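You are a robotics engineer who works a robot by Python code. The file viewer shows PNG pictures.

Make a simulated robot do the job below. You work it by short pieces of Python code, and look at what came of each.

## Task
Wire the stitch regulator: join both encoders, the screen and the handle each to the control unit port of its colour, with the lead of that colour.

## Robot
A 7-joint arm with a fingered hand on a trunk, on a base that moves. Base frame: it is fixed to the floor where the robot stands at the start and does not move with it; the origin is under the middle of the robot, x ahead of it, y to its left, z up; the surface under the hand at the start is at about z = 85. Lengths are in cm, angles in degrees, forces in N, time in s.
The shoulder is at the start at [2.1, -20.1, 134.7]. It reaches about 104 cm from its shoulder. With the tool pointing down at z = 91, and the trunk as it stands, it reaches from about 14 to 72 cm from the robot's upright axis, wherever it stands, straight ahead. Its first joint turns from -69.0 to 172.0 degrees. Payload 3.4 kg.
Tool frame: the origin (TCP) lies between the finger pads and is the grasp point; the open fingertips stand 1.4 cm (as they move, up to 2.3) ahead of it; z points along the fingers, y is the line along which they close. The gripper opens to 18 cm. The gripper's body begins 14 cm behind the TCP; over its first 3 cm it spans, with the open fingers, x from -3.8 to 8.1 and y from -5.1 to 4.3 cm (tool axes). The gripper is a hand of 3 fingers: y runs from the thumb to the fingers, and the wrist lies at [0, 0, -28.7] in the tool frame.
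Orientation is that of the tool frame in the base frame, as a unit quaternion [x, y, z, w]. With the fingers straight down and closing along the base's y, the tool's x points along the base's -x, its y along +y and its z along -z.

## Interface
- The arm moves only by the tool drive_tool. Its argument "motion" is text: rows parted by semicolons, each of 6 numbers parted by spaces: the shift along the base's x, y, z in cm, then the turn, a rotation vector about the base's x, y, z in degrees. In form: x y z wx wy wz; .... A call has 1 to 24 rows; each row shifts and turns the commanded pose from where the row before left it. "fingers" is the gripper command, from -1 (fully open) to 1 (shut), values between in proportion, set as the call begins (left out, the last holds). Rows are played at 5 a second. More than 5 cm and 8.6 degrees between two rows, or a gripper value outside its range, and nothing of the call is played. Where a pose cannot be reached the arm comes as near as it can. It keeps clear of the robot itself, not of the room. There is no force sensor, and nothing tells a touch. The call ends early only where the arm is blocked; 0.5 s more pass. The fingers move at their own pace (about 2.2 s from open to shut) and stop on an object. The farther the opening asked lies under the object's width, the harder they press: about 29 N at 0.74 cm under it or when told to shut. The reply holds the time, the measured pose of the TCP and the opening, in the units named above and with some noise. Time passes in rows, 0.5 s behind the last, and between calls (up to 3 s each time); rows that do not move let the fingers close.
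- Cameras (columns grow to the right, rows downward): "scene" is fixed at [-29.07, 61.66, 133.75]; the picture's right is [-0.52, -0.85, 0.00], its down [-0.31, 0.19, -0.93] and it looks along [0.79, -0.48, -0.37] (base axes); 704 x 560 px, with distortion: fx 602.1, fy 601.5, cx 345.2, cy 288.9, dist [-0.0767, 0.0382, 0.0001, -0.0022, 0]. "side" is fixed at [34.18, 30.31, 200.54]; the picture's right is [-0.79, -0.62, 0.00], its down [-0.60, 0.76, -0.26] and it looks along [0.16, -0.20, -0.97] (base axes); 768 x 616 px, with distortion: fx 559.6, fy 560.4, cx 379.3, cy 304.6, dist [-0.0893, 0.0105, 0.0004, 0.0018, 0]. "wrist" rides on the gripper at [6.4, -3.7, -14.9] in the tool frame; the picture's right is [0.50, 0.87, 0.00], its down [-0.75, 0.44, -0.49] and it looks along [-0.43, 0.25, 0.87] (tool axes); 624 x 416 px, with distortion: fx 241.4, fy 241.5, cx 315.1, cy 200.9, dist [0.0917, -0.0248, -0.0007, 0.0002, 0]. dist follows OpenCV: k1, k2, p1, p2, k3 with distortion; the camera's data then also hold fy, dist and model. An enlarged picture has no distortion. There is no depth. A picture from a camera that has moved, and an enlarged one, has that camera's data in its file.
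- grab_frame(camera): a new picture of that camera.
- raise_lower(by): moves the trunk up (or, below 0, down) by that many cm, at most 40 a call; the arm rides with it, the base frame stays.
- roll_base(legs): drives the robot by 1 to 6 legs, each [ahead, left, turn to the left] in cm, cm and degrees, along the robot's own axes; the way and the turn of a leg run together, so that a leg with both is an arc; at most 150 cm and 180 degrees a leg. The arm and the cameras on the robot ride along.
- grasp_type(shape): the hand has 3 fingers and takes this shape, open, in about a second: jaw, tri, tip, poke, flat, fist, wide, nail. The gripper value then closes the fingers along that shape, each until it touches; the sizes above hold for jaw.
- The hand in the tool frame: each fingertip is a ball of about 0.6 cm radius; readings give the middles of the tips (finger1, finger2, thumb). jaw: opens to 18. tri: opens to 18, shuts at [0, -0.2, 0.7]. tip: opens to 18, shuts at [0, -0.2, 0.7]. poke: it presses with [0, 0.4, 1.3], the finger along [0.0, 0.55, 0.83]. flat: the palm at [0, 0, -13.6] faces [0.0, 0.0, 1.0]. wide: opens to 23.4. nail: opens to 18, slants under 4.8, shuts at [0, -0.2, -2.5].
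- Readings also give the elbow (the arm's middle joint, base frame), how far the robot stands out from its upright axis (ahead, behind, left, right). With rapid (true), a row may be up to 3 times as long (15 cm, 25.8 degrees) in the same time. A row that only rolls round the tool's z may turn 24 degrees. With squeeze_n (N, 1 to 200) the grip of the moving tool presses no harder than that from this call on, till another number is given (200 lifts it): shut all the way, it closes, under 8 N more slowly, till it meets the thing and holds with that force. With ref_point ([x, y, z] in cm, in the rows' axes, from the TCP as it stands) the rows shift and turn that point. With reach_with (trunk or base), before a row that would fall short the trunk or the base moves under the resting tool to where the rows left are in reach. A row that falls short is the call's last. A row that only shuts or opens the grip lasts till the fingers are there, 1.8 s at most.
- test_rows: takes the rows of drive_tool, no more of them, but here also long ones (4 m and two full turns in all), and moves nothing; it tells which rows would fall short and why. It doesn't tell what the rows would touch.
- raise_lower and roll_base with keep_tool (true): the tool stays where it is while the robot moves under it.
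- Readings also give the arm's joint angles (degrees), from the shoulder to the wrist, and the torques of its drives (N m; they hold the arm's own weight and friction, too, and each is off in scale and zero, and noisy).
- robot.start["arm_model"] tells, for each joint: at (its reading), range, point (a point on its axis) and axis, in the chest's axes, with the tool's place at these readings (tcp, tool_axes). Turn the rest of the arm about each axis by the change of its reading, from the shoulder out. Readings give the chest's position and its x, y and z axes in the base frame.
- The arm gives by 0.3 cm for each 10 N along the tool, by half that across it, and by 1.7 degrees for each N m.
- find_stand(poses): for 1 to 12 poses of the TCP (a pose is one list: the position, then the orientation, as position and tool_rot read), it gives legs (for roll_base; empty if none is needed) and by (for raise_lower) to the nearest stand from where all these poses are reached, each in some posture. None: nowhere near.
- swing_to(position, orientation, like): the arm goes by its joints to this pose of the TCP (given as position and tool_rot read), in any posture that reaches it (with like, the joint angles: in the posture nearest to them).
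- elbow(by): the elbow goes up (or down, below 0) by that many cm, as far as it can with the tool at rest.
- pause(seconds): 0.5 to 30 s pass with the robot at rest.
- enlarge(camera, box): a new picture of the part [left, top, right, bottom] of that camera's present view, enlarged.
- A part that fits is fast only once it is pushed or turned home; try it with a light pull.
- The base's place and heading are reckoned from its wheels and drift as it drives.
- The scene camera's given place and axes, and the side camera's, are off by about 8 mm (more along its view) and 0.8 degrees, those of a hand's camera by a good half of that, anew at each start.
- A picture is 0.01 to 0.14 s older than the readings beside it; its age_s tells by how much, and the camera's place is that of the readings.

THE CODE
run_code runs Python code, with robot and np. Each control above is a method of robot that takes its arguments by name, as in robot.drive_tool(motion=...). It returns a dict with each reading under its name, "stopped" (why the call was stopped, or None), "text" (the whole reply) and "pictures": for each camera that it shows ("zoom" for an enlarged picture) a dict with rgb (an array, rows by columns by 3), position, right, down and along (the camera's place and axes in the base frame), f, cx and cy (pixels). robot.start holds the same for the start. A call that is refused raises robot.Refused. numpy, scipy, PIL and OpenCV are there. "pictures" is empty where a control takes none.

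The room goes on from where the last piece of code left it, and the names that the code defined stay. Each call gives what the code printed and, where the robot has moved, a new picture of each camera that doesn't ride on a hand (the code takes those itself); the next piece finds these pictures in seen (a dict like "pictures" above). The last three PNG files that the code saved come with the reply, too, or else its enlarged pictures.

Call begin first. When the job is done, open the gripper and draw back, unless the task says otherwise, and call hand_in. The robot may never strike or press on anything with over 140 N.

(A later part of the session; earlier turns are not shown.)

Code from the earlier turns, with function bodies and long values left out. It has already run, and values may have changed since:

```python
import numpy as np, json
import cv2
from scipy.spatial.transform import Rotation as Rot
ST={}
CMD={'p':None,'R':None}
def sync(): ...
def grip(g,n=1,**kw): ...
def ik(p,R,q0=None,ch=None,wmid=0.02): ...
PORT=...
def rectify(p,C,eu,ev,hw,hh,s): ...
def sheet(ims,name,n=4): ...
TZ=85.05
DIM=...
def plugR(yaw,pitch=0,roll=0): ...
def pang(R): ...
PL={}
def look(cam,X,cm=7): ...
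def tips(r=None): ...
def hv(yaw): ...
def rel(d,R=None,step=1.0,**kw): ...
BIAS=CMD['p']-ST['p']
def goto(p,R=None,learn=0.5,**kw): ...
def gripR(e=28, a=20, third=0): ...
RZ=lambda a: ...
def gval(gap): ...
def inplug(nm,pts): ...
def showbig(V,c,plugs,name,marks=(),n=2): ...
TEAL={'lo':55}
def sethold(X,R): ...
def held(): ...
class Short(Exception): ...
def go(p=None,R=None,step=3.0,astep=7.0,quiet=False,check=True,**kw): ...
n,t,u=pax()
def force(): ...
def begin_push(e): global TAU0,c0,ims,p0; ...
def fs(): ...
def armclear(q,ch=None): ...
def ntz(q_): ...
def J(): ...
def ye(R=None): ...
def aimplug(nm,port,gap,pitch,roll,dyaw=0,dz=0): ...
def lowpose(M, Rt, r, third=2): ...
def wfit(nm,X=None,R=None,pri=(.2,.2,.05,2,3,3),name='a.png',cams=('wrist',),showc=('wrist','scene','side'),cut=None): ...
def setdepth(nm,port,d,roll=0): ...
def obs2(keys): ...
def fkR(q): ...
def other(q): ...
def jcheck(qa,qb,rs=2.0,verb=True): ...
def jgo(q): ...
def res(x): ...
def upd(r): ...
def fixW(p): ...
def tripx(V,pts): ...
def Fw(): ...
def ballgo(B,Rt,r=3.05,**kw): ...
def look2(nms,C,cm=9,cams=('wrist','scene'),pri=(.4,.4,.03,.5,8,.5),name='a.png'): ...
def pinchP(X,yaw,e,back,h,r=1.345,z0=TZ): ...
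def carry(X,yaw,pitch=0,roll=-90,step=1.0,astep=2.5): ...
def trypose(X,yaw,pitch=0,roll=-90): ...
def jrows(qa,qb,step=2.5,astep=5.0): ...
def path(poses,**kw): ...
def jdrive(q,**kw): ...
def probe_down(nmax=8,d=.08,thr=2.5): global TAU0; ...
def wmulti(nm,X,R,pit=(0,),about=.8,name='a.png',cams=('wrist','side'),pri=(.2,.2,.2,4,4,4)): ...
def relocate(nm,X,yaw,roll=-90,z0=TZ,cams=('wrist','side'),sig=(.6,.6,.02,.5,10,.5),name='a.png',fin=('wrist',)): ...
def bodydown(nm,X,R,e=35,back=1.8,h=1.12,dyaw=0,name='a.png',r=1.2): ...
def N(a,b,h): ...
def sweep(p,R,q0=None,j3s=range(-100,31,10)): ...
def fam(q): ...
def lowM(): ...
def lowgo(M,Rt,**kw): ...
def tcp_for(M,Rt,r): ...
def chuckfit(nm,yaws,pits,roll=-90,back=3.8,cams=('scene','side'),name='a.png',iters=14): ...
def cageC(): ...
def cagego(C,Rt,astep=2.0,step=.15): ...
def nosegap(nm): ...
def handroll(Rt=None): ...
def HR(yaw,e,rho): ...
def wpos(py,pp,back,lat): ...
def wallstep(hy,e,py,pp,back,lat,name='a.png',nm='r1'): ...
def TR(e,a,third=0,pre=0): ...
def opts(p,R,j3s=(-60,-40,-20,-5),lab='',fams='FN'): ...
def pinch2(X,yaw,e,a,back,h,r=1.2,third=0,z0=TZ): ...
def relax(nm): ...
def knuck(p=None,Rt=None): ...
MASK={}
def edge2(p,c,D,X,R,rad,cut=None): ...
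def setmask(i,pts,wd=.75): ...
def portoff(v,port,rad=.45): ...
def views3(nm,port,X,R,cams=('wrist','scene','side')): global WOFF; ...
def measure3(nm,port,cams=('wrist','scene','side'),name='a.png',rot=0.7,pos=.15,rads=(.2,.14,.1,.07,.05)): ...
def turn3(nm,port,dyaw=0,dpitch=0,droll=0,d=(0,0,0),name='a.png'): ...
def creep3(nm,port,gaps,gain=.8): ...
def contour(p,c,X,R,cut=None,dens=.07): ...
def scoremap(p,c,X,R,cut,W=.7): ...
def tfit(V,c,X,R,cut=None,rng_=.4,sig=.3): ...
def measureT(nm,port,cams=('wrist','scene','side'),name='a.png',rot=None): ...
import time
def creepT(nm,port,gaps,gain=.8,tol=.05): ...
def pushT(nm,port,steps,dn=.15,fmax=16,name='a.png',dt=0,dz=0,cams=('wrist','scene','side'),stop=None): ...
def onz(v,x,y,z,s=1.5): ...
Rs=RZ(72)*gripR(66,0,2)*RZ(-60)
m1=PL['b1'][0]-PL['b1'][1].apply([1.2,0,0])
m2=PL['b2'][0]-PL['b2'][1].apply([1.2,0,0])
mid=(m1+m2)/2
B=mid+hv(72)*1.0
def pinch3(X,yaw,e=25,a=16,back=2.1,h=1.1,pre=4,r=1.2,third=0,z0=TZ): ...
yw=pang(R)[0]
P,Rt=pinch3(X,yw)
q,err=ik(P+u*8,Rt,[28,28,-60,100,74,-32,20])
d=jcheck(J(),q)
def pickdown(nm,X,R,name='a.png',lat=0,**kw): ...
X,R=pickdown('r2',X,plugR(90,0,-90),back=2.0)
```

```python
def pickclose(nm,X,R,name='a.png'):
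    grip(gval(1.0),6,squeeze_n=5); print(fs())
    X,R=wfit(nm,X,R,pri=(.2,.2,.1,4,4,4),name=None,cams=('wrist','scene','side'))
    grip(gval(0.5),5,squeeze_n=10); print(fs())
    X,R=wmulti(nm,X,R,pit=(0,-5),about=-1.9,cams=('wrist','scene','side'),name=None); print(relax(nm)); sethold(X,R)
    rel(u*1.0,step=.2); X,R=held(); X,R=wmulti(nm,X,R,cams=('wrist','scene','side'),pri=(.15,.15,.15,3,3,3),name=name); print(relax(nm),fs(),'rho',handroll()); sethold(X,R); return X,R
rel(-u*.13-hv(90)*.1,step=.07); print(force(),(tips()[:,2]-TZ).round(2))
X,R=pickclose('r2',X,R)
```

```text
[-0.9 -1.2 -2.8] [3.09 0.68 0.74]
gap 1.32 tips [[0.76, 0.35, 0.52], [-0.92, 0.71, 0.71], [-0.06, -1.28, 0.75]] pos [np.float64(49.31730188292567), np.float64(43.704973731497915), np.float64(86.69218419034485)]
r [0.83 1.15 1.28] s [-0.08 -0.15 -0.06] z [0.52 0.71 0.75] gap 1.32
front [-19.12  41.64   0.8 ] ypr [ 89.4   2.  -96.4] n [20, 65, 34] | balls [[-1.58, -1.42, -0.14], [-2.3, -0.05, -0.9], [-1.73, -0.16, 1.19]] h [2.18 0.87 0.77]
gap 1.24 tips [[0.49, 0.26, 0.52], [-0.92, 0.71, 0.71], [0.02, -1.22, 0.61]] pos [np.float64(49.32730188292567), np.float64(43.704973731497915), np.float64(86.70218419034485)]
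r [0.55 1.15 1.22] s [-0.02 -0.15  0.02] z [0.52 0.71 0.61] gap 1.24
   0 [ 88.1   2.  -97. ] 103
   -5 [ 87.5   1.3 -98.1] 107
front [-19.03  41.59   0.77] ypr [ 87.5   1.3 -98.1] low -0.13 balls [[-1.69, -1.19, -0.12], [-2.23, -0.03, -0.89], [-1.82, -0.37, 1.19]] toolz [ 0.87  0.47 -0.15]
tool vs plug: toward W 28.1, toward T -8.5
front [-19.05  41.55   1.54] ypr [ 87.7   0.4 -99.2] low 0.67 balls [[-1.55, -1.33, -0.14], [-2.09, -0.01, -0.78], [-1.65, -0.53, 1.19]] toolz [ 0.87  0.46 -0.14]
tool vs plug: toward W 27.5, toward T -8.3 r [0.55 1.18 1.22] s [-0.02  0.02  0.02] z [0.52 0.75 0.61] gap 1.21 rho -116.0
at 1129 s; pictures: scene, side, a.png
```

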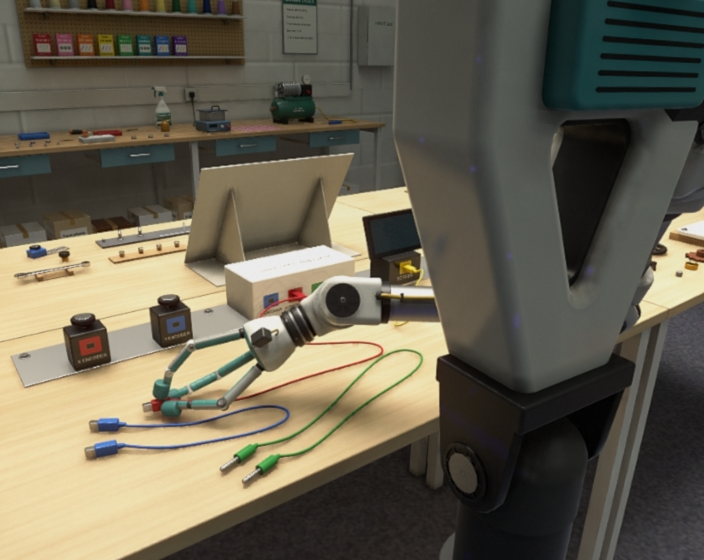

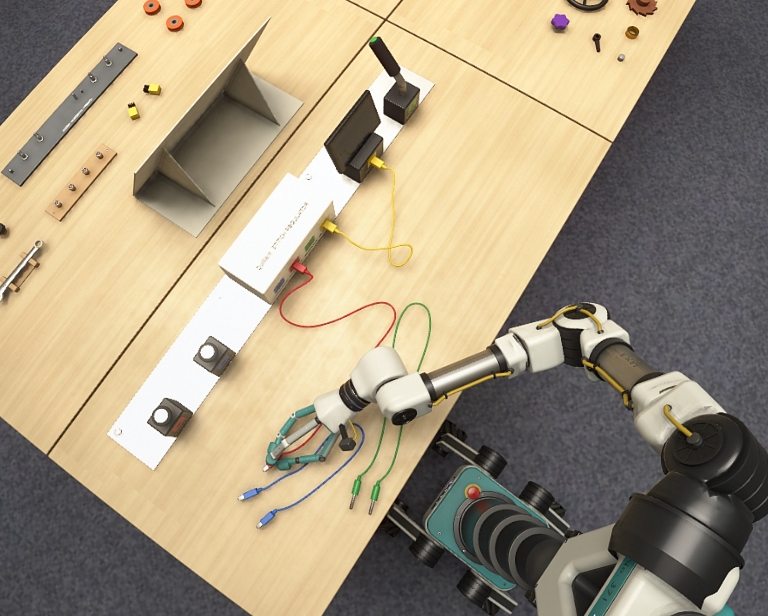

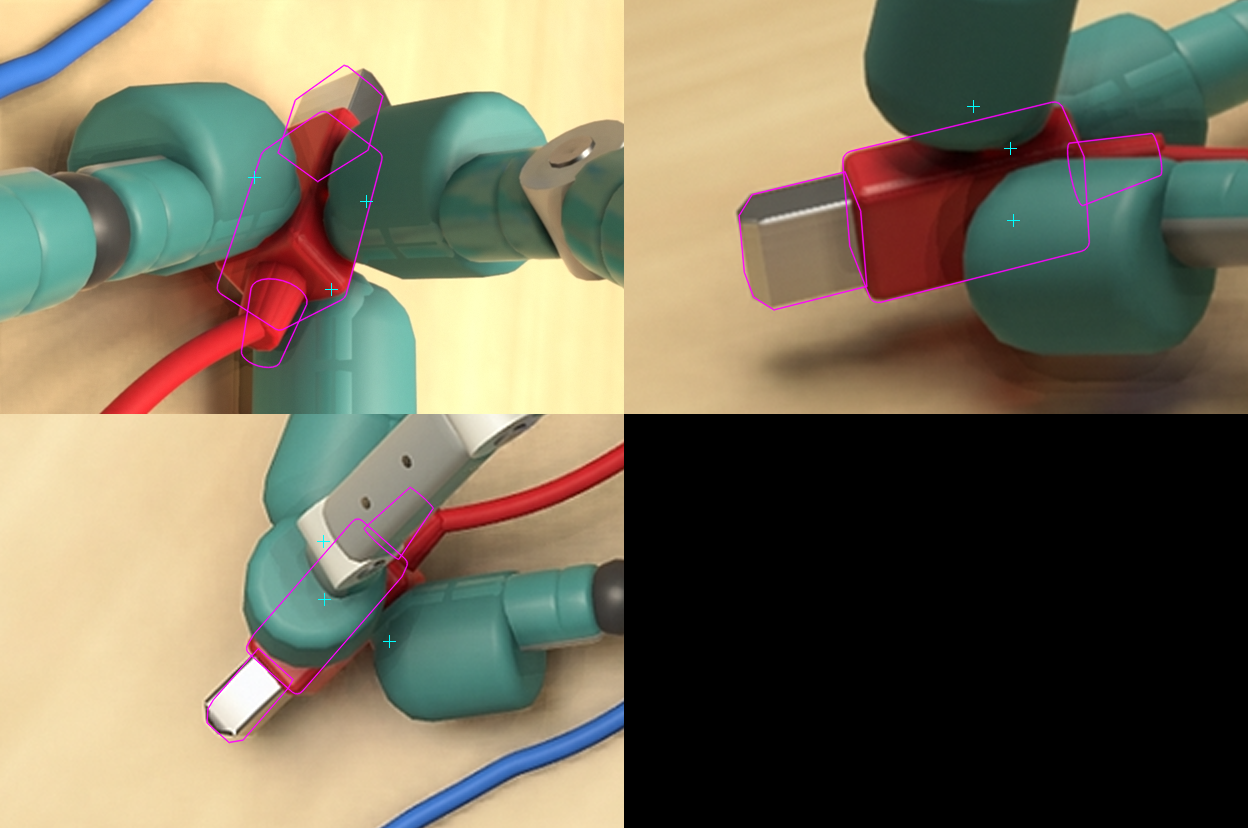

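```python
def smax(p,c,X,R,cut,W=.3):
    if '_lab' not in p or (p.get('cam') in MASK and '_m' not in p): edge2(p,c,DIM[c],X,R,.05,cut)
    if '_lf' not in p: p['_lf']=p['_lab'].astype('f4'); p['_tf']=(p['_teal']>0).astype('f4')
    C,sc=contour(p,c,X,R,cut,dens=.08); k=int(W*sc); sh=np.arange(-k,k+.01,1.0 if sc>40 else .5,dtype='f4'); DU,DV=[a.ravel() for a in np.meshgrid(sh,sh)]
    C=C.astype('f4'); x=C[:,:1]+DU; y=C[:,1:2]+DV; nx=1.3*C[:,2:3]; ny=1.3*C[:,3:4]; rm=lambda im,a,b: cv2.remap(im,a,b,cv2.INTER_LINEAR,borderMode=cv2.BORDER_REPLICATE)
    g=np.linalg.norm(rm(p['_lf'],x+nx,y+ny)-rm(p['_lf'],x-nx,y-ny),axis=2); m=rm(p['_tf'],x,y)
    S=(C[:,4:5]*(1-m)*(np.tanh(g/12)-.35)).sum(0)-(DU**2+DV**2)/sc**2/.2**2*.5; return S.max()
def rfit(V,c,X,R,cut=None,steps=(4,2,1,.5),sig=12,verb=False):
    Cc=np.array([-.8,0,0]); pose=lambda w:(X+R.apply(Cc)-(R*Rot.from_rotvec(w,degrees=True)).apply(Cc),R*Rot.from_rotvec(w,degrees=True)); cache={}
    def f(w):
        key=tuple(np.round(w,3))
        if key not in cache: cache[key]=sum(smax(v,c,*pose(w),cut) for v in V)-(np.array(w)**2).sum()/sig**2
        return cache[key]
    w=np.zeros(3); ax=(1,2) if c=='g' else (0,1,2); dirs=[np.eye(3)[i]*s for i in ax for s in (1,-1)]+[(np.eye(3)[i]*s+np.eye(3)[j]*s2) for i in ax for j in ax if i<j for s in (1,-1) for s2 in (1,-1)]
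    for st in steps:
        for it in range(5):
            best=max(dirs,key=lambda d:f(w+d*st))
            if f(w+best*st)>f(w)+1e-6: w=w+best*st
            else: break
    if verb: print('score %.1f -> %.1f'%(f(np.zeros(3)),f(w)),w,len(cache))
    return pose(w)
def holdfit(nm,cams=('wrist','scene','side'),name='a.png',steps=(4,2,1,.5),X=None,R=None):
    if X is None: X,R=held()
    c=nm[0]; TEAL['lo']=74 if c=='g' else 55; V=[look(k_,X-R.apply([1.0,0,0]),6) for k_ in cams]; ST['V']=V
    X,R=rfit(V,c,X,R,steps=steps,verb=True); X,scs=tfit(V,c,X,R); PL[nm]=(X,R); sethold(X,R)
    print('front',ntz(X)+[0,0,9.3],'ypr',pang(R).round(1),scs,'balls',inplug(nm,tips()).round(2).tolist(),relax(nm))
    if name: showbig(V,c,[(X,R)],name,marks=tips())
    return X,R
t0_=time.time(); X,R=holdfit('r2'); print(time.time()-t0_)
P1,R1=aimplug('r2','encX',1.2,-2,0); print(handroll(R1),knuck(P1,R1)); opts(P1,R1,j3s=(-100,-80,-60,-45,-30,-15))
```

```text
score 77.4 -> 129.5 [9. 5. 2.] 146
front [-19.08  41.56   1.57] ypr [ 82.6  -1.2 -90.3] [(73, 110), (129, 130), (95, 108)] balls [[-1.59, -1.27, -0.1], [-2.02, -0.04, -0.98], [-1.77, -0.26, 1.07]] tool vs plug: toward W 24.1, toward T -7.8
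16.79017925262451
tool [29.5  9.6] balls [3.93 3.12 5.14] knuckles [ 4.23  0.46 10.77] cam 10.5 wrist 1.5
-21.1 [ 4.23  0.46 10.77]
-- 
   [  57   10 -100   83  146   51   84] m18 c4.6 [ 32.   5. 113.]
   [ 43  12 -80  84 142  41  67] m22 c5.1 [ 26.   4. 107.]
   [ 30   9 -60  84 144  29  47] m20 c4.3 [ 20.   5. 102.]
   [ 21   4 -45  82 152  20  25] m12 c3.7 [ 16.   8. 100.]
   [  14   -4  -30   76 -180   10  -18] m-16 c4.8 [12. 12. 98.]
   [  2 -29 -15  81  20 -16 110] m-6 c3.8 [  4.  28. 102.]
at 1129 s; pictures: a.png
```

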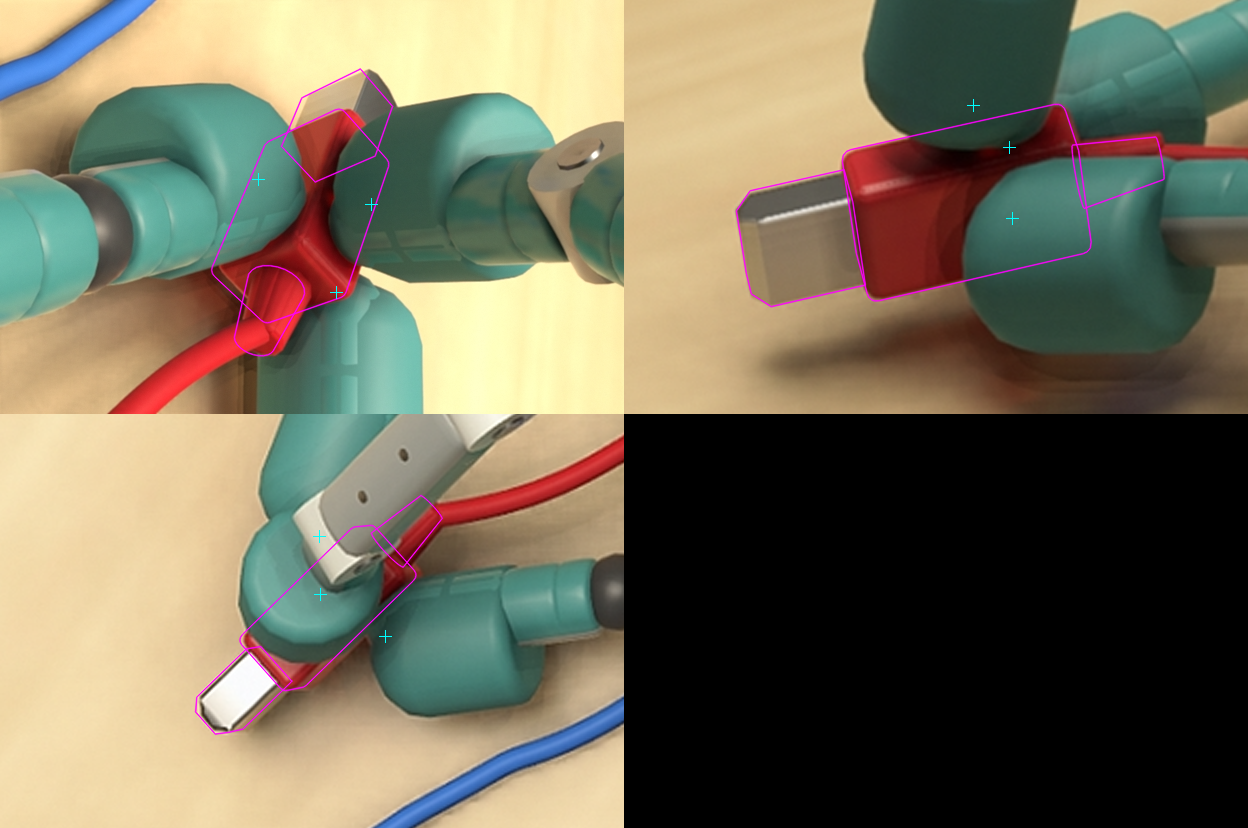

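```python
rel(u*7,step=1.0); print(J().round())
P2,R2=aimplug('r2','encX',5.0,-2,0); P2=P2+u*5
q2,err=ik(P2,R2,[38,14,-75,95,140,42,62]); print(q2.round(),err)
d=jcheck(J(),q2,rs=1.1)
print([ (p_.round().tolist(),ye(R_).round().tolist()) for p_,R_ in [fkR(J()+(q2-J())*s) for s in np.linspace(0,1,6)]])
```

```text
[ 29.  30. -58. 113.  57. -38.  46.]
tool [29.5  9.6] balls [3.93 3.05 5.14] knuckles [ 4.23  0.43 10.77] cam 10.5 wrist 1.5
[ 39.  15. -73.  97. 149.  45.  53.] 0.0016153896889593504
to [60. 49. 95.] [29.5  9.6] dev 13.0 sink 0.0 hand clear 5.5 arm clear 9.6 nmax 64.1
[([49.0, 44.0, 95.0], [74.0, 26.0]), ([48.0, 50.0, 100.0], [76.0, 8.0]), ([50.0, 53.0, 105.0], [70.0, -6.0]), ([55.0, 53.0, 106.0], [57.0, -10.0]), ([59.0, 51.0, 102.0], [42.0, -5.0]), ([60.0, 49.0, 95.0], [30.0, 10.0])]
at 1131 s; pictures: scene, side
```

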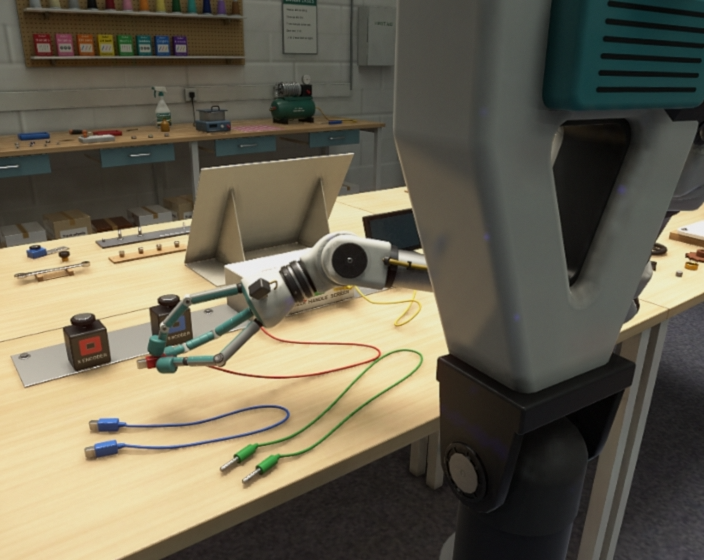

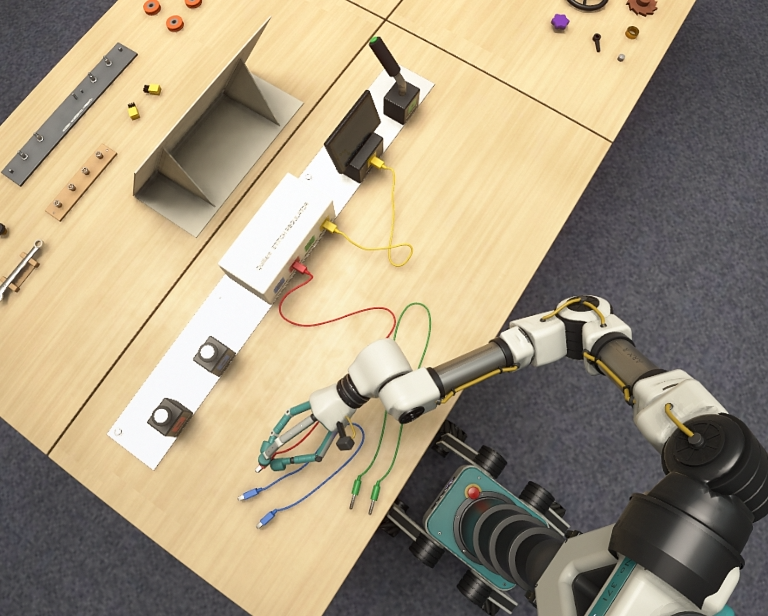

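```python
try:
    jdrive(q2,step=2.0,astep=4.0)
except Short as ex:
    print('short',ex); r=jgo(q2)
print(J().round())
P1,R1=aimplug('r2','encX',2.0,-2,0); goto(P1+u*1.0,R1,step=.8); print(J().round(),armclear(J()),knuck())
X,R=holdfit('r2',steps=(2,1,.5))
```

```text
short would fall short: row 5, 6, 7 (row 5: the arm would meet the robot's body; short by 1.4 cm and 4.0 degrees; another posture of the arm reaches the last pose; with reach_with the robot looks for a place from which the rows are in reach)
fingertips at the last pose, as now bent (base frame): [[60.5, 4
Traceback (most recent call last):
  File "code323", line 4, in <module>
    print('short',ex); r=jgo(q2)
                         ~~~^^^^
  File "code222", line 9, in jgo
    p,R_=fkR(q); return swing(p-OFF,R_,q)
                        ~~~~~^^^^^^^^^^^^
  File "code136", line 2, in swing
    r=upd(robot.swing_to(position=[float(x) for x in p],orientation=[float(x) for x in R.as_quat()],like=[float(x) for x in like])); sync(); BIAS[:]=0
          ~~~~~~~~~~~~~~^^^^^^^^^^^^^^^^^^^^^^^^^^^^^^^^^^^^^^^^^^^^^^^^^^^^^^^^^^^^^^^^^^^^^^^^^^^^^^^^^^^^^^^^^^^^^^^^^^^^^^^^^^
Refused: it found no way there; nothing moved
at 1137 s; pictures: scene, side
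```

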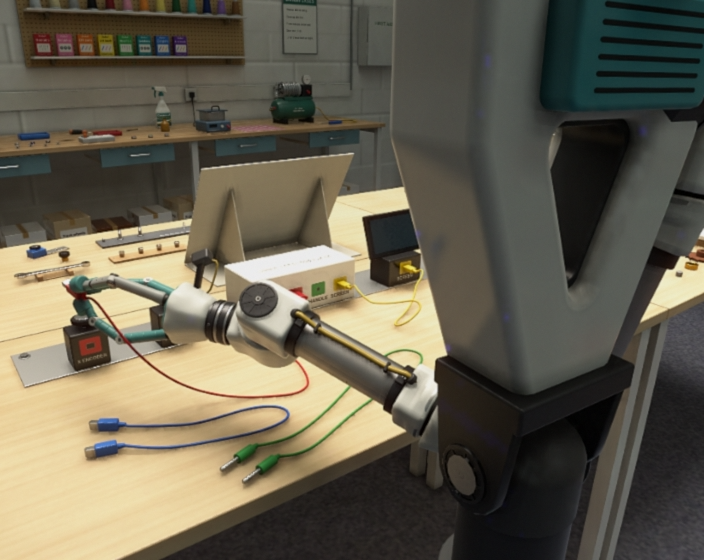

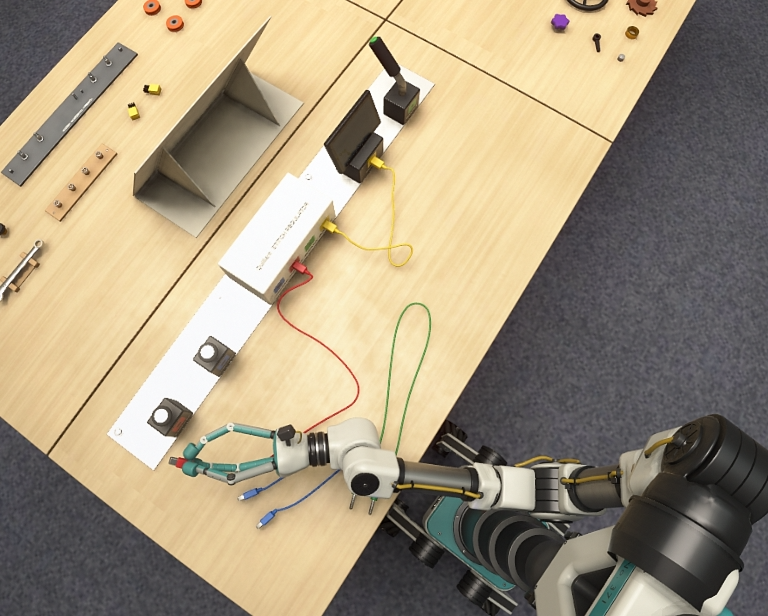

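```python
sync(); BIAS[:]=0; print(J().round(),ST['p'].round(1),ye(),handroll(),ST['r']['elbow'],fs())
opts(ST['p'],ST['R'],j3s=(-90,-75,-60,-45,-35,-25))
d=jcheck(J(),q2,rs=1.1)
```

```text
[  3. -11. -32. 100.  44. -18.  92.] [ 58.2  51.8 102.9] [44.  -5.9] -38.4 [3.81, 16.57, 97.55] r [0.55 1.2  1.1 ] s [-0.02 -0.29  0.02] z [0.52 0.58 0.6 ] gap 1.29
-- 
   [ 52  20 -90 101 126  41  68] m38 c10.0 [ 29.  -2. 112.]
   [ 47  19 -90  80 -84 -35 -81] m42 c5.3 [ 27.  -1. 109.]
   [ 40  20 -75 101 127  29  56] m37 c10.6 [ 24.  -2. 107.]
   [ 37  18 -75  80 -95 -25 -81] m41 c5.3 [ 23.  -0. 105.]
   [ 30  17 -60 100 135  18  39] m29 c10.2 [ 20.   0. 103.]
   [  28   15  -60   81 -112  -14  -75] m38 c5.9 [ 19.   2. 102.]
   [  21   11  -45   92 -179    3  -16] m-15 c9.3 [ 16.   3. 100.]
   [  21   11  -45   89 -166    0  -30] m-2 c9.9 [ 16.   3. 100.]
   [   7   -6  -35   82  -57   10 -161] m11 c4.4 [ 7. 14. 97.]
   [  4  -7 -35  99  39 -14 101] m16 c9.0 [ 5. 15. 97.]
   [   4  -12  -25   80  -77   19 -150] m11 c4.1 [ 5. 18. 98.]
   [  1 -16 -25 101  51 -25  80] m7 c9.4 [ 3. 20. 98.]
to [60. 50. 95.] [29.5  9.6] dev 10.3 sink 0.0 hand clear 5.6 arm clear 9.3 nmax 64.0
at 1137 s; pictures: none, as the robot has not moved
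```

```python
qa=np.array([24,16,-55,102,95,2,65.]); qb=np.array([36,17,-70,99,128,27,54.])
jcheck(J(),qa,rs=1.1); jcheck(qa,qb,rs=1.1); jcheck(qb,q2,rs=1.1)
for q in (qa,qb):
    try: r=jgo(q)
    except robot.Refused as ex: print('refused',q,ex)
print(J().round(),fs())
```

```text
to [ 55.  52. 106.] [ 56.  -12.5] dev 2.8 sink 0.0 hand clear 10.9 arm clear 9.3 nmax 62.2
to [ 58.  53. 102.] [42.7 -5.5] dev 1.1 sink 0.0 hand clear 10.2 arm clear 9.4 nmax 62.7
to [60. 50. 95.] [29.5  9.6] dev 0.6 sink 0.0 hand clear 5.6 arm clear 9.7 nmax 64.0
refused [ 24.  16. -55. 102.  95.   2.  65.] it found no way there; nothing moved
refused [ 36.  17. -70.  99. 128.  27.  54.] it found no way there; nothing moved
[  3. -11. -32. 100.  44. -18.  92.] r [0.55 1.2  1.1 ] s [-0.02 -0.29  0.02] z [0.52 0.58 0.6 ] gap 1.29
at 1137 s; pictures: scene, side
```

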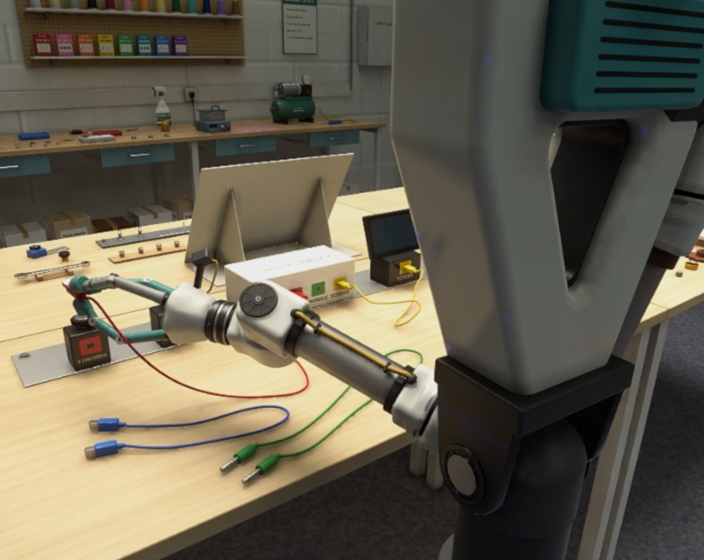

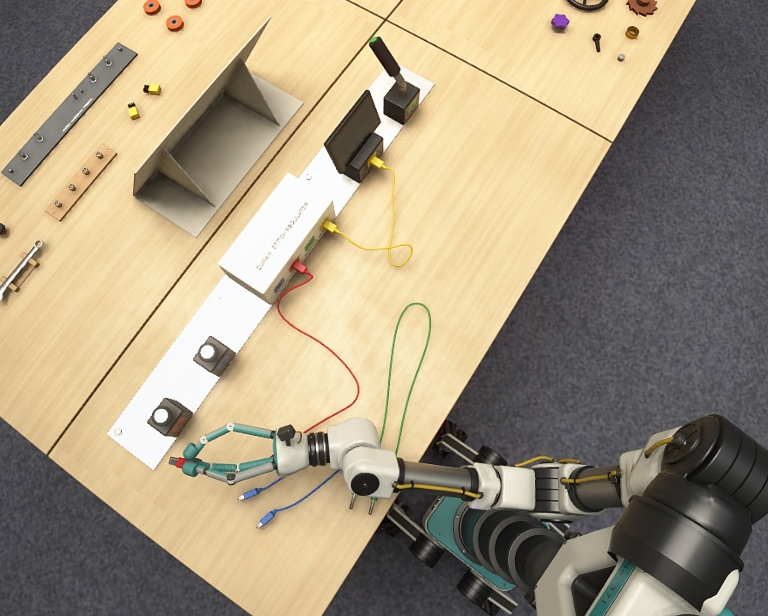

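```python
qa=np.array([14,8,-40,103,84,-28,56.]); jcheck(J(),qa,rs=1.1); jdrive(qa,step=2.0,astep=4.0)
qa=J(); qb=np.r_[qa[:4]+[0,0,-2,0],100,25,qa[6]-(100-qa[4])+10]; jcheck(qa,qb,rs=1.1)
```

```text
to [ 50.  55. 103.] [69.4 -6. ] dev 1.0 sink 0.0 hand clear 10.7 arm clear 9.3 nmax 62.2
[ 28.  19. -60. 103.  93.  -8.  60.] [ 50.3  54.6 103.4] [69.2 -6.3] err [ 0.05 -0.07  0.11] c 9.8
to [ 60.  47. 108.] [ 39.6 -18. ] dev 1.2 sink 0.0 hand clear 10.8 arm clear 8.9 nmax 63.5
at 1139 s; pictures: scene, side
```

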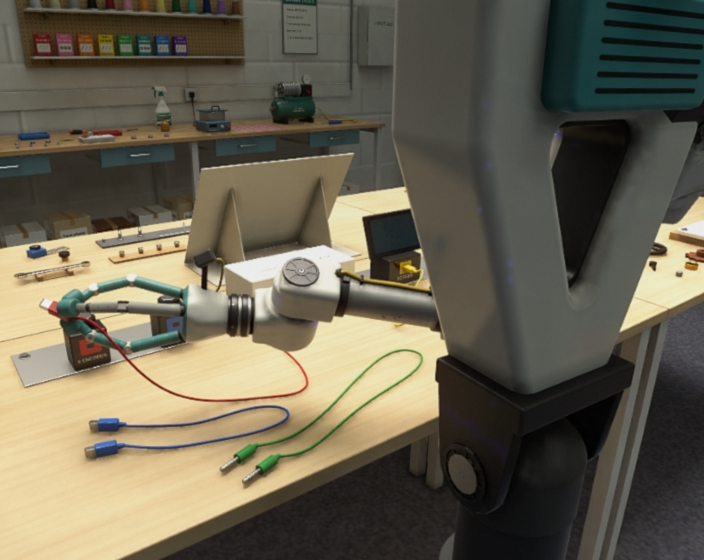

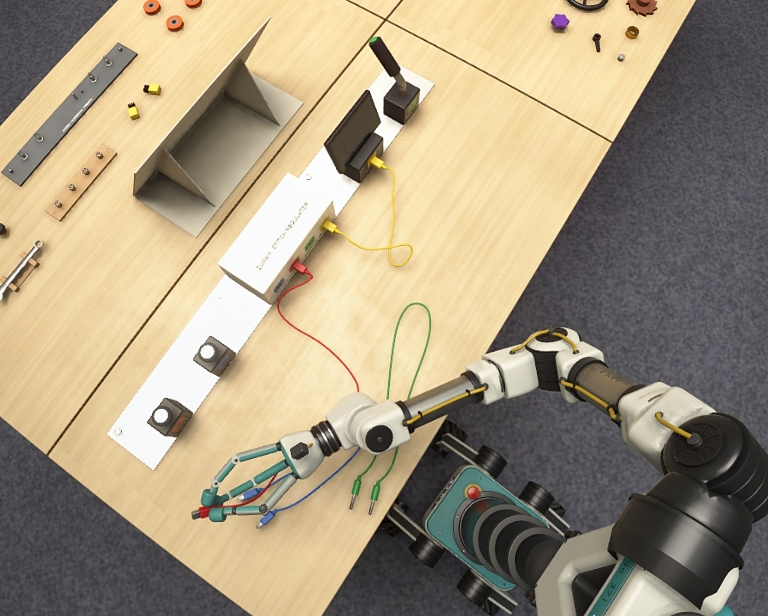

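```python
jdrive(qb,step=2.0,astep=3.0)
if J()[5]>10:
    q2,err=ik(P2,R2,[38,14,-75,95,140,42,62]); d=jcheck(J(),q2,rs=1.1); jdrive(q2,step=2.0,astep=4.0)
    P1,R1=aimplug('r2','encX',2.0,-2,0); goto(P1+u*1.0,R1,step=.8); print(J().round(),armclear(J()),knuck())
    X,R=holdfit('r2',steps=(2,1,.5))
```

```text
[ 19.  12. -50. 102.  96.  14.  59.] [ 59.7  47.1 108.1] [ 39.9 -18.3] err [0.07 0.12 0.01] c 9.0
to [60. 49. 95.] [29.5  9.6] dev 2.1 sink 0.0 hand clear 5.5 arm clear 9.0 nmax 64.6
[ 29.  12. -60.  97. 152.  38.  38.] [60.1 49.2 94.8] [29.7  9.6] err [0.21 0.01 0.01] c 9.2
tool [29.5  9.6] balls [3.93 3.17 5.03] knuckles [ 4.23  0.49 10.7 ] cam 10.5 wrist 1.5
[ 29.   9. -58.  86. 146.  30.  42.] 5.297865334747314 [ 5.18  1.47 11.66]
score 52.3 -> 80.5 [1.  0.5 5.5] 115
front [-2.88 44.69  5.62] ypr [10.7 -2.6  1.3] [(98, 99), (80, 80), (98, 106)] balls [[-2.05, -1.13, -0.16], [-2.39, -0.21, -1.13], [-2.15, -0.14, 0.89]] tool vs plug: toward W 18.6, toward T -7.7
at 1147 s; pictures: scene, side, a.png
```

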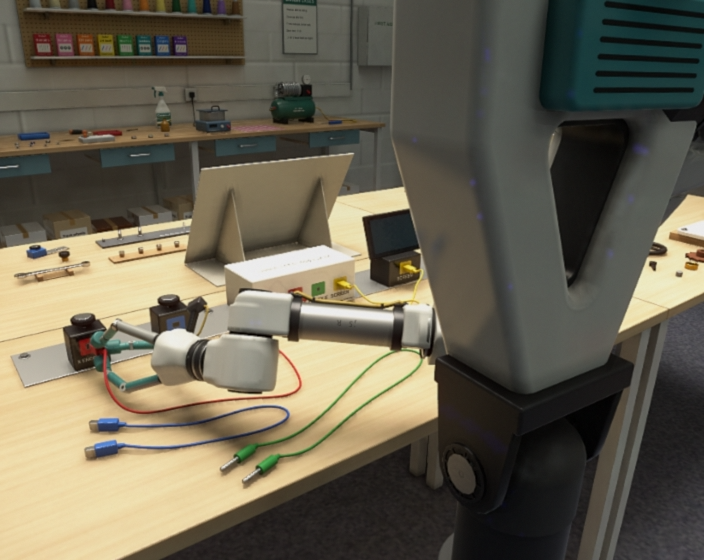

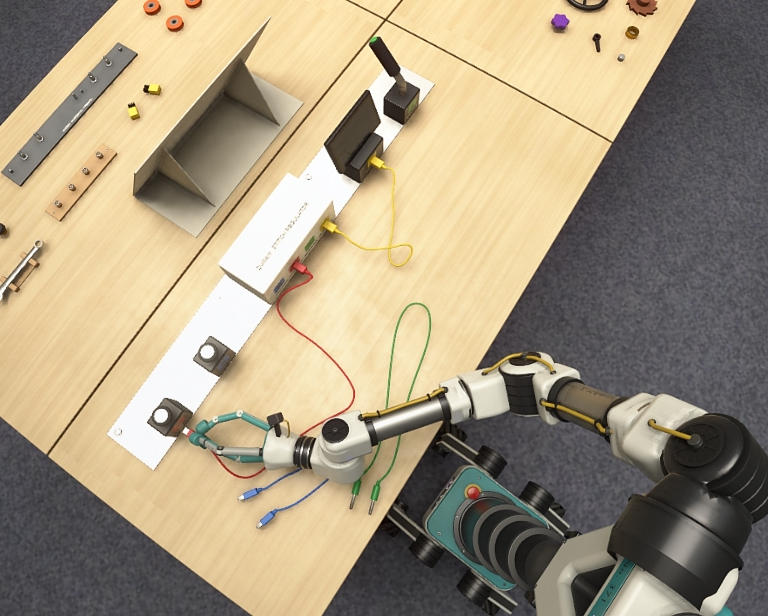

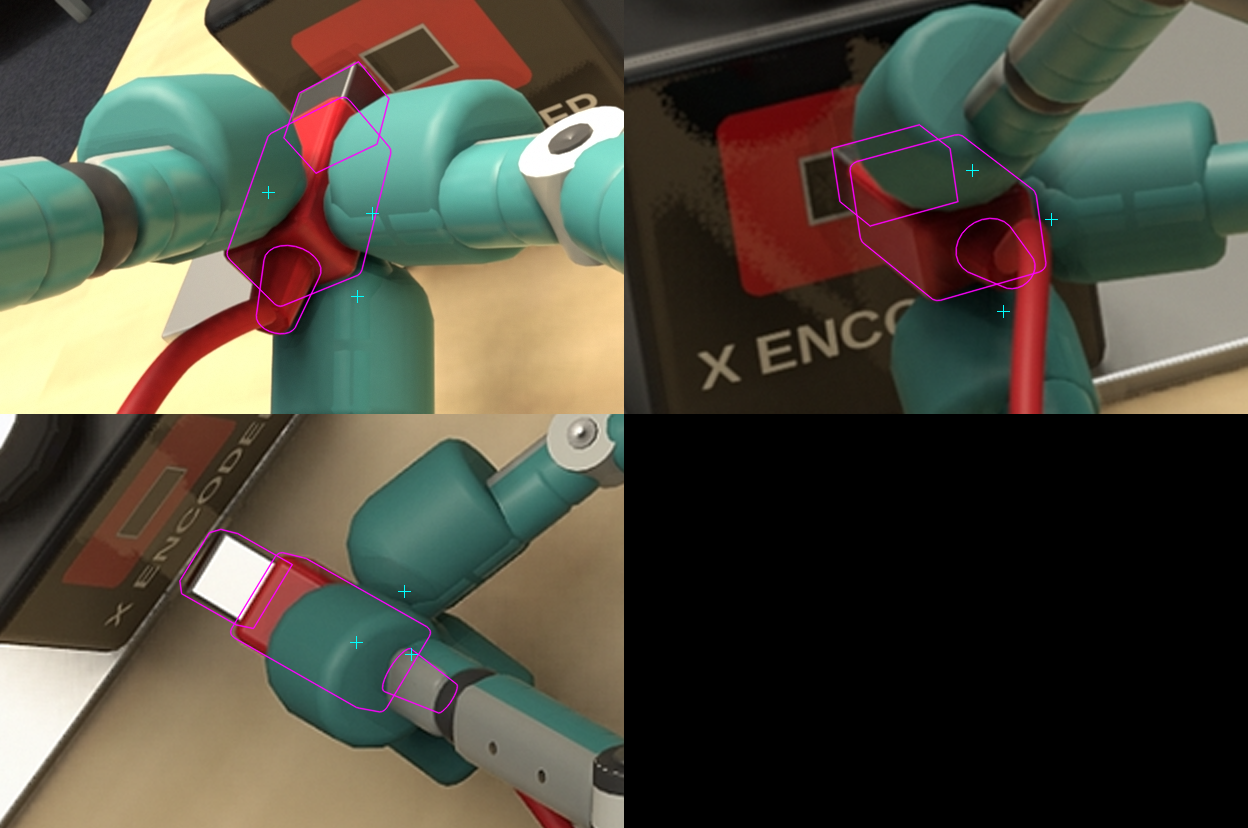

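```python
P1,R1=aimplug('r2','encX',1.0,-2,0); print(knuck(P1,R1)); goto(P1,R1,step=.3,astep=1.5); print(J().round(),armclear(J()))
WOFF=np.zeros(3); e=measureT('r2','encX',name=None)
X,R=holdfit('r2',steps=(1,.5),name=None); e=measureT('r2','encX')
```

```text
tool [23.8  9.6] balls [3.9  3.11 4.97] knuckles [ 4.3   0.35 10.6 ] cam 10.6 wrist 1.5
[ 4.3   0.36 10.6 ]
[ 26.   4. -56.  84. 138.  34.  44.] 4.427131303566981
tip n,t,z [-1.23 -0.05  0.18] | ypr [ 5.2 -2.   0.2] | r [0.55 1.1  1.1 ] | pinch [-1.9  -0.25 -0.07] [(92, 93), (61, 66), (96, 104)] W [0.   0.06]
score 77.5 -> 80.4 [ 0.   0.5 -1. ] 56
front [-2.49 44.6   4.85] ypr [ 4.2 -2.5  0.1] [(97, 98), (47, 66), (106, 107)] balls [[-1.71, -0.82, -0.15], [-2.05, 0.09, -1.13], [-1.84, 0.16, 0.89]] tool vs plug: toward W 19.6, toward T -7.2
tip n,t,z [-1.2  -0.11  0.11] | ypr [ 4.2 -2.5  0.1] | r [0.55 1.1  1.1 ] | pinch [-1.92 -0.24 -0.03] [(96, 97), (58, 66), (103, 107)] W [0.   0.06]
at 1149 s; pictures: scene, side, a.png
```

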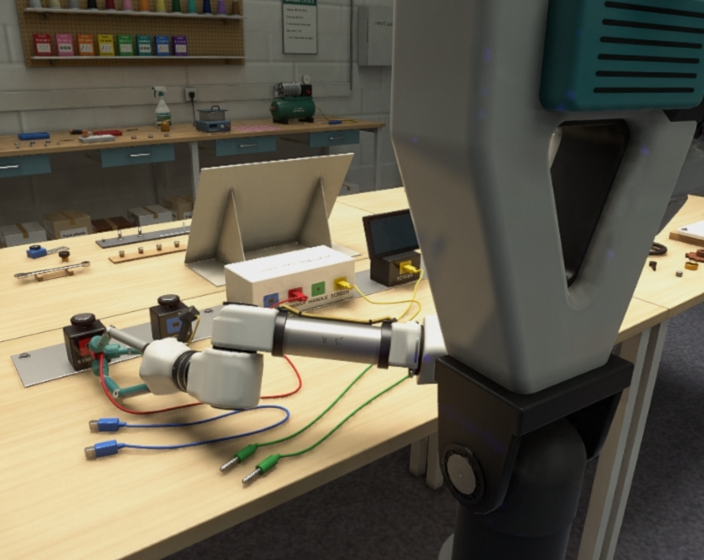

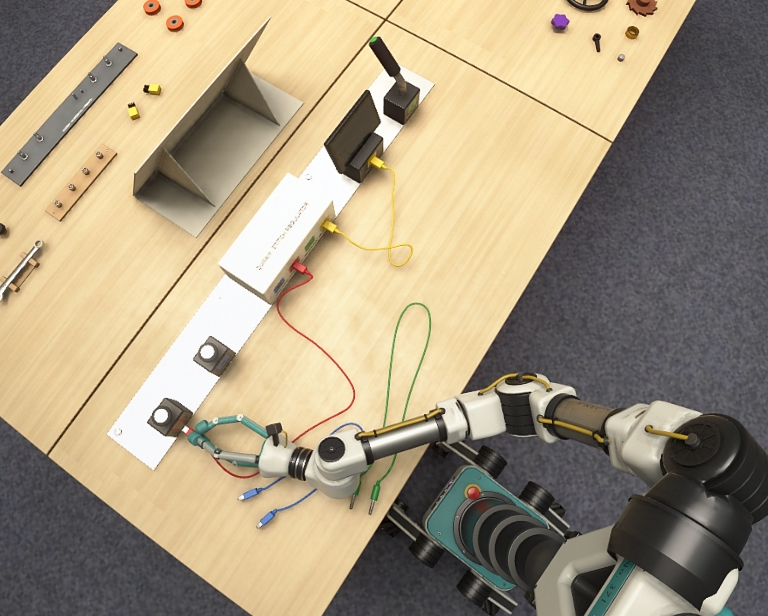

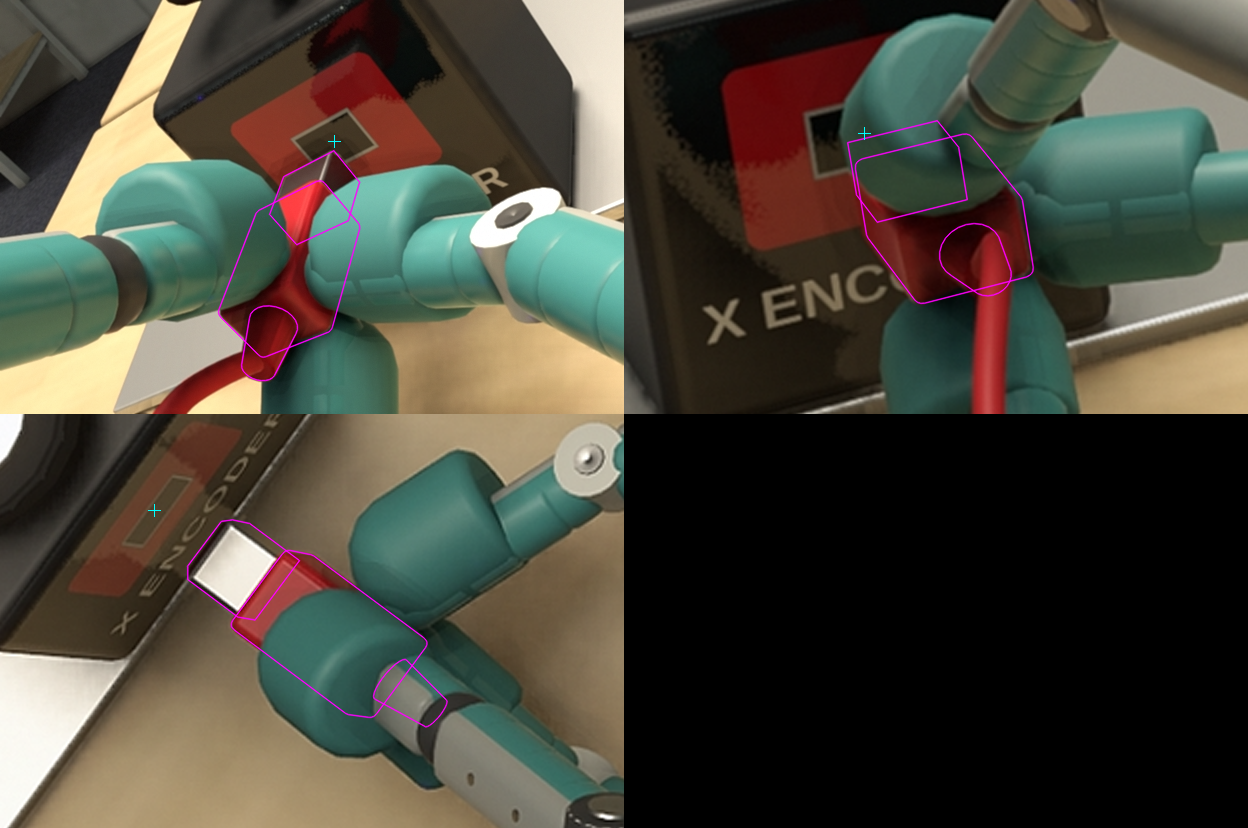

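```python
def showport(port,name='b.png'):
    o=[]
    for v in ST['V']:
        im=rectify(v,PORT[port],-t,-u,2.2,2.0,0.01).copy()
        for a in (-1.7,-.65,0,.65,1.7): cv2.line(im,(int(220+a*100),0),(int(220+a*100),400),(0,255,255),1)
        for a in (-1.39,-.46,0,.46,1.39): cv2.line(im,(0,int(200+a*100)),(440,int(200+a*100)),(0,255,255),1)
        o.append(im)
    sheet(o,name,3)
showport('encX')
def turnT(nm,port,dyaw=0,dpitch=0,droll=0,d=(0,0,0),name=None):
    X,R=PL[nm]; tip=X+R.apply([DIM[nm[0]]['S'],0,0]); Q=Rot.from_rotvec(u*dyaw-t*dpitch+n*droll,degrees=True)
    off=CMD['p']-ST['p']; pn=tip+Q.apply(ST['p']-tip)+off+np.array(d)
    go(pn,Q*CMD['R'],step=.1,astep=1.0,quiet=True); e=measureT(nm,port,name=name); print('    knuck',knuck(),'c %.1f'%armclear(J()),J().round()); return e
e=turnT('r2','encX',dyaw=.6,dpitch=.3,d=n*.4)
e=creepT('r2','encX',[.45,.22]); print(knuck())
```

```text
tip n,t,z [-0.69 -0.16 -0.03] | ypr [ 4.6 -2.2 -0.1] | r [0.55 1.1  1.1 ] | pinch [-2.07 -0.22 -0.07] [(96, 96), (57, 66), (103, 111)] W [-0.04  0.05]
    knuck [ 4.33  0.36 10.61] c 4.1 [ 26.   4. -56.  83. 138.  33.  44.]
tip n,t,z [-0.46  0.09 -0.  ] | ypr [ 4.6 -2.2 -0.3] | r [0.55 1.1  1.1 ] | pinch [-1.92 -0.29 -0.08] [(98, 99), (55, 66), (108, 115)] W [-0.07 -0.1 ]
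tip n,t,z [-0.34  0.02 -0.  ] | ypr [ 4.6 -2.2 -0.3] | r [0.55 1.1  1.1 ] | pinch [-1.85 -0.29  0.07] [(95, 100), (59, 67), (108, 114)] W [-0.07 -0.04]
[ 4.51  0.5  10.76]
at 1152 s; pictures: scene, side, b.png, a.png
```

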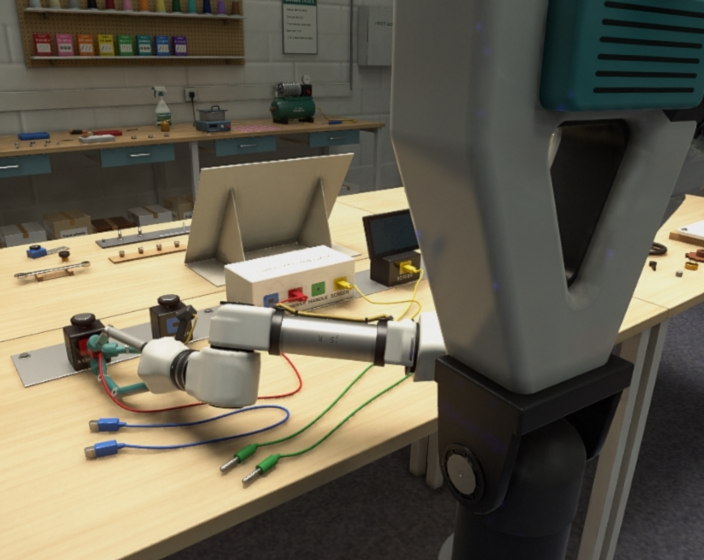

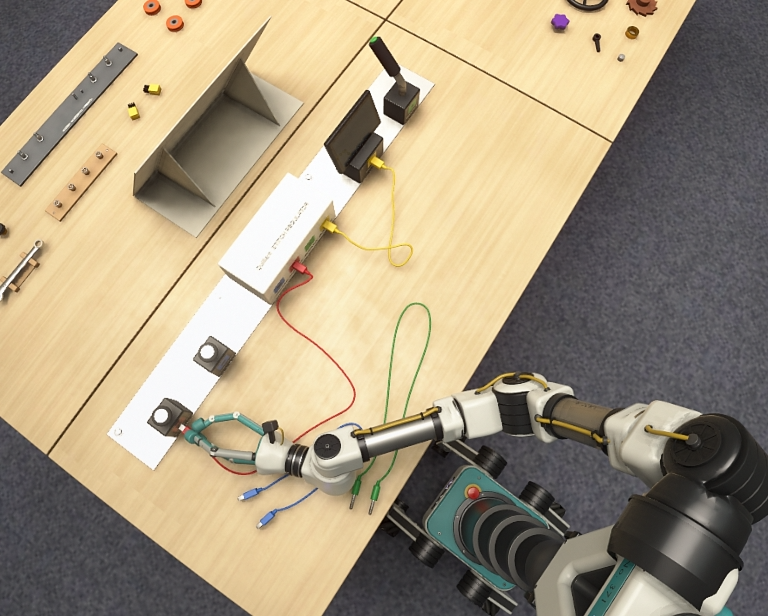

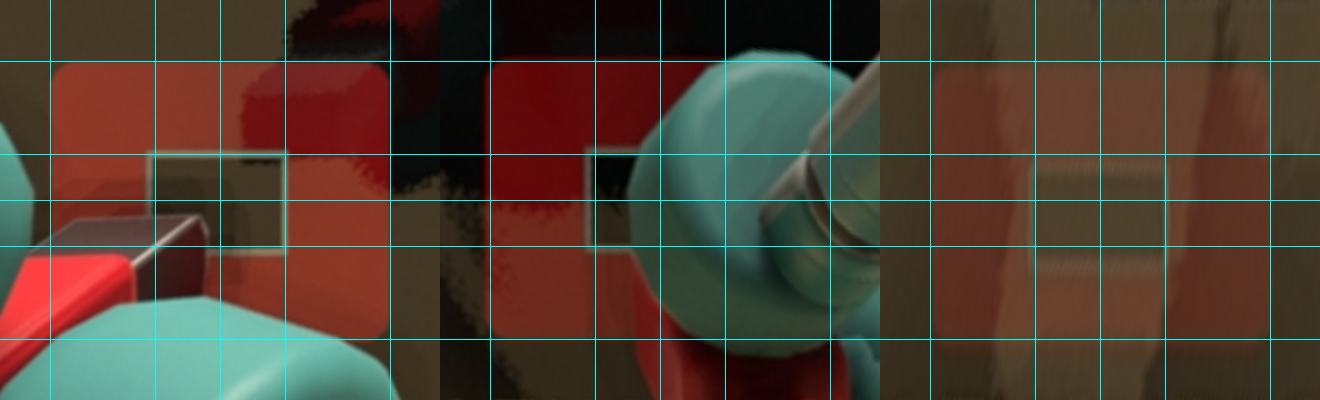

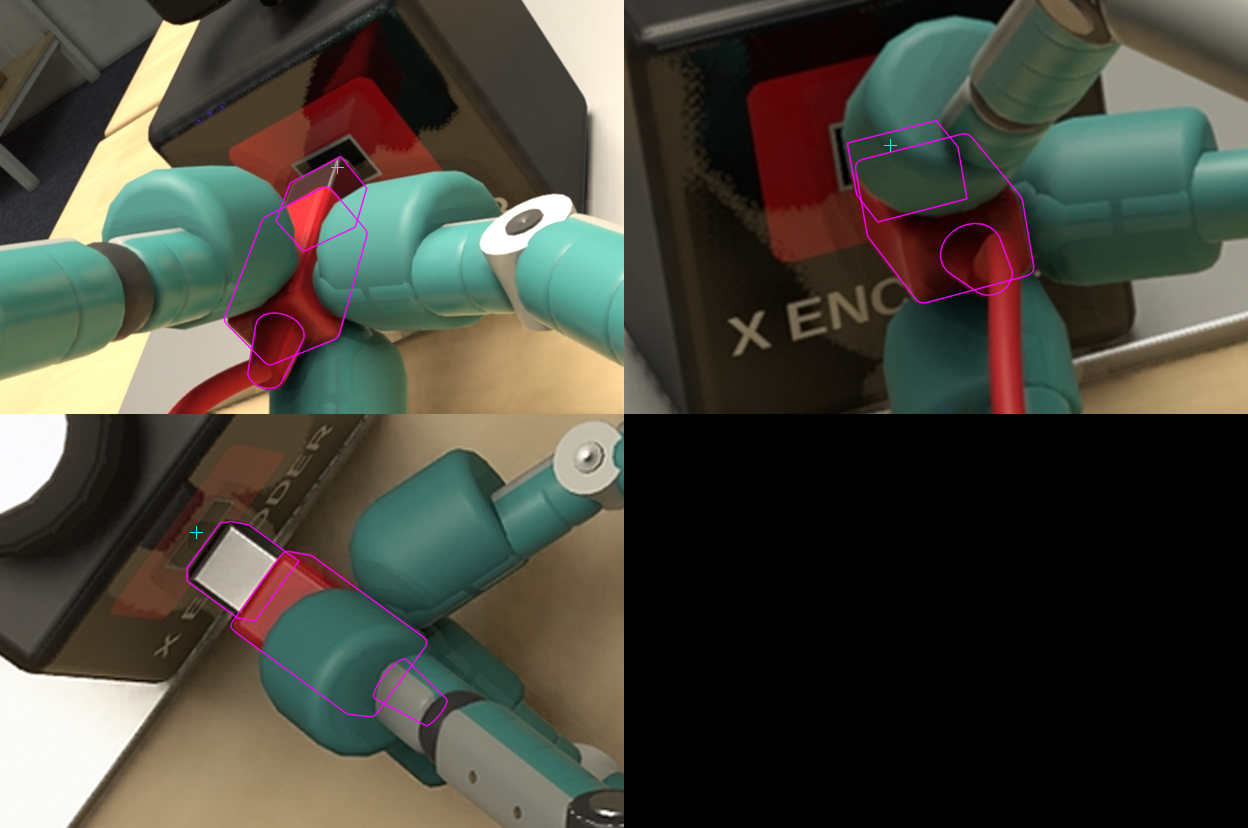

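```python
begin_push(e); rel(-u*.03,step=.1); e=pushT('r2','encX',6,fmax=9)
```

```text
tip n,t,z [-0.11 -0.03 -0.19] | ypr [ 4.6 -2.2 -0.3] | r [0.55 1.1  1.1 ] | pinch [-2.02 -0.42 -0.01] [(98, 99), (62, 69), (107, 113)] W [-0.2  -0.03]
      cmd [-0.19  0.02 -0.03] moved [-0.29 -0.15 -0.26] F [ 5.2  3.5 -2.5]
tip n,t,z [ 0.06 -0.03 -0.06] | ypr [ 4.6 -2.2 -0.3] | r [0.55 1.1  1.1 ] | pinch [-2.14 -0.37 -0.07] [(98, 100), (63, 68), (97, 101)] W [-0.06 -0.06]
      cmd [-0.04  0.02 -0.03] moved [-0.24 -0.1  -0.18] F [ 1.7  0.9 -0.2]
tip n,t,z [ 0.11  0.01 -0.06] | ypr [ 4.6 -2.2 -0.3] | r [0.55 1.1  1.1 ] | pinch [-2.14 -0.37 -0.07] [(79, 79), (56, 60), (91, 95)] W [-0.07  0.06]
      cmd [ 0.11  0.02 -0.03] moved [-0.19 -0.07 -0.18] F [ 5.4  3.7 -2.7]
tip n,t,z [ 0.24 -0.05 -0.04] | ypr [ 4.6 -2.2 -0.3] | r [0.55 1.1  1.1 ] | pinch [-2.07 -0.29 -0.04] [(76, 77), (54, 59), (89, 91)] W [-0.04 -0.1 ]
      cmd [ 0.26  0.02 -0.03] moved [ 0.01 -0.05 -0.14] F [ 5.7  3.  -2.3]
tip n,t,z [0.3  0.   0.01] | ypr [ 4.7 -2.  -0.1] | r [0.52 1.17 1.1 ] | pinch [-1.95 -0.41 -0.17] [(76, 78), (55, 58), (79, 87)] W [-0.26 -0.01]
      cmd [ 0.41  0.02 -0.03] moved [ 0.23 -0.13 -0.17] F [10.2  5.4 -3.6]
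at 1156 s; pictures: scene, side, a.png
```

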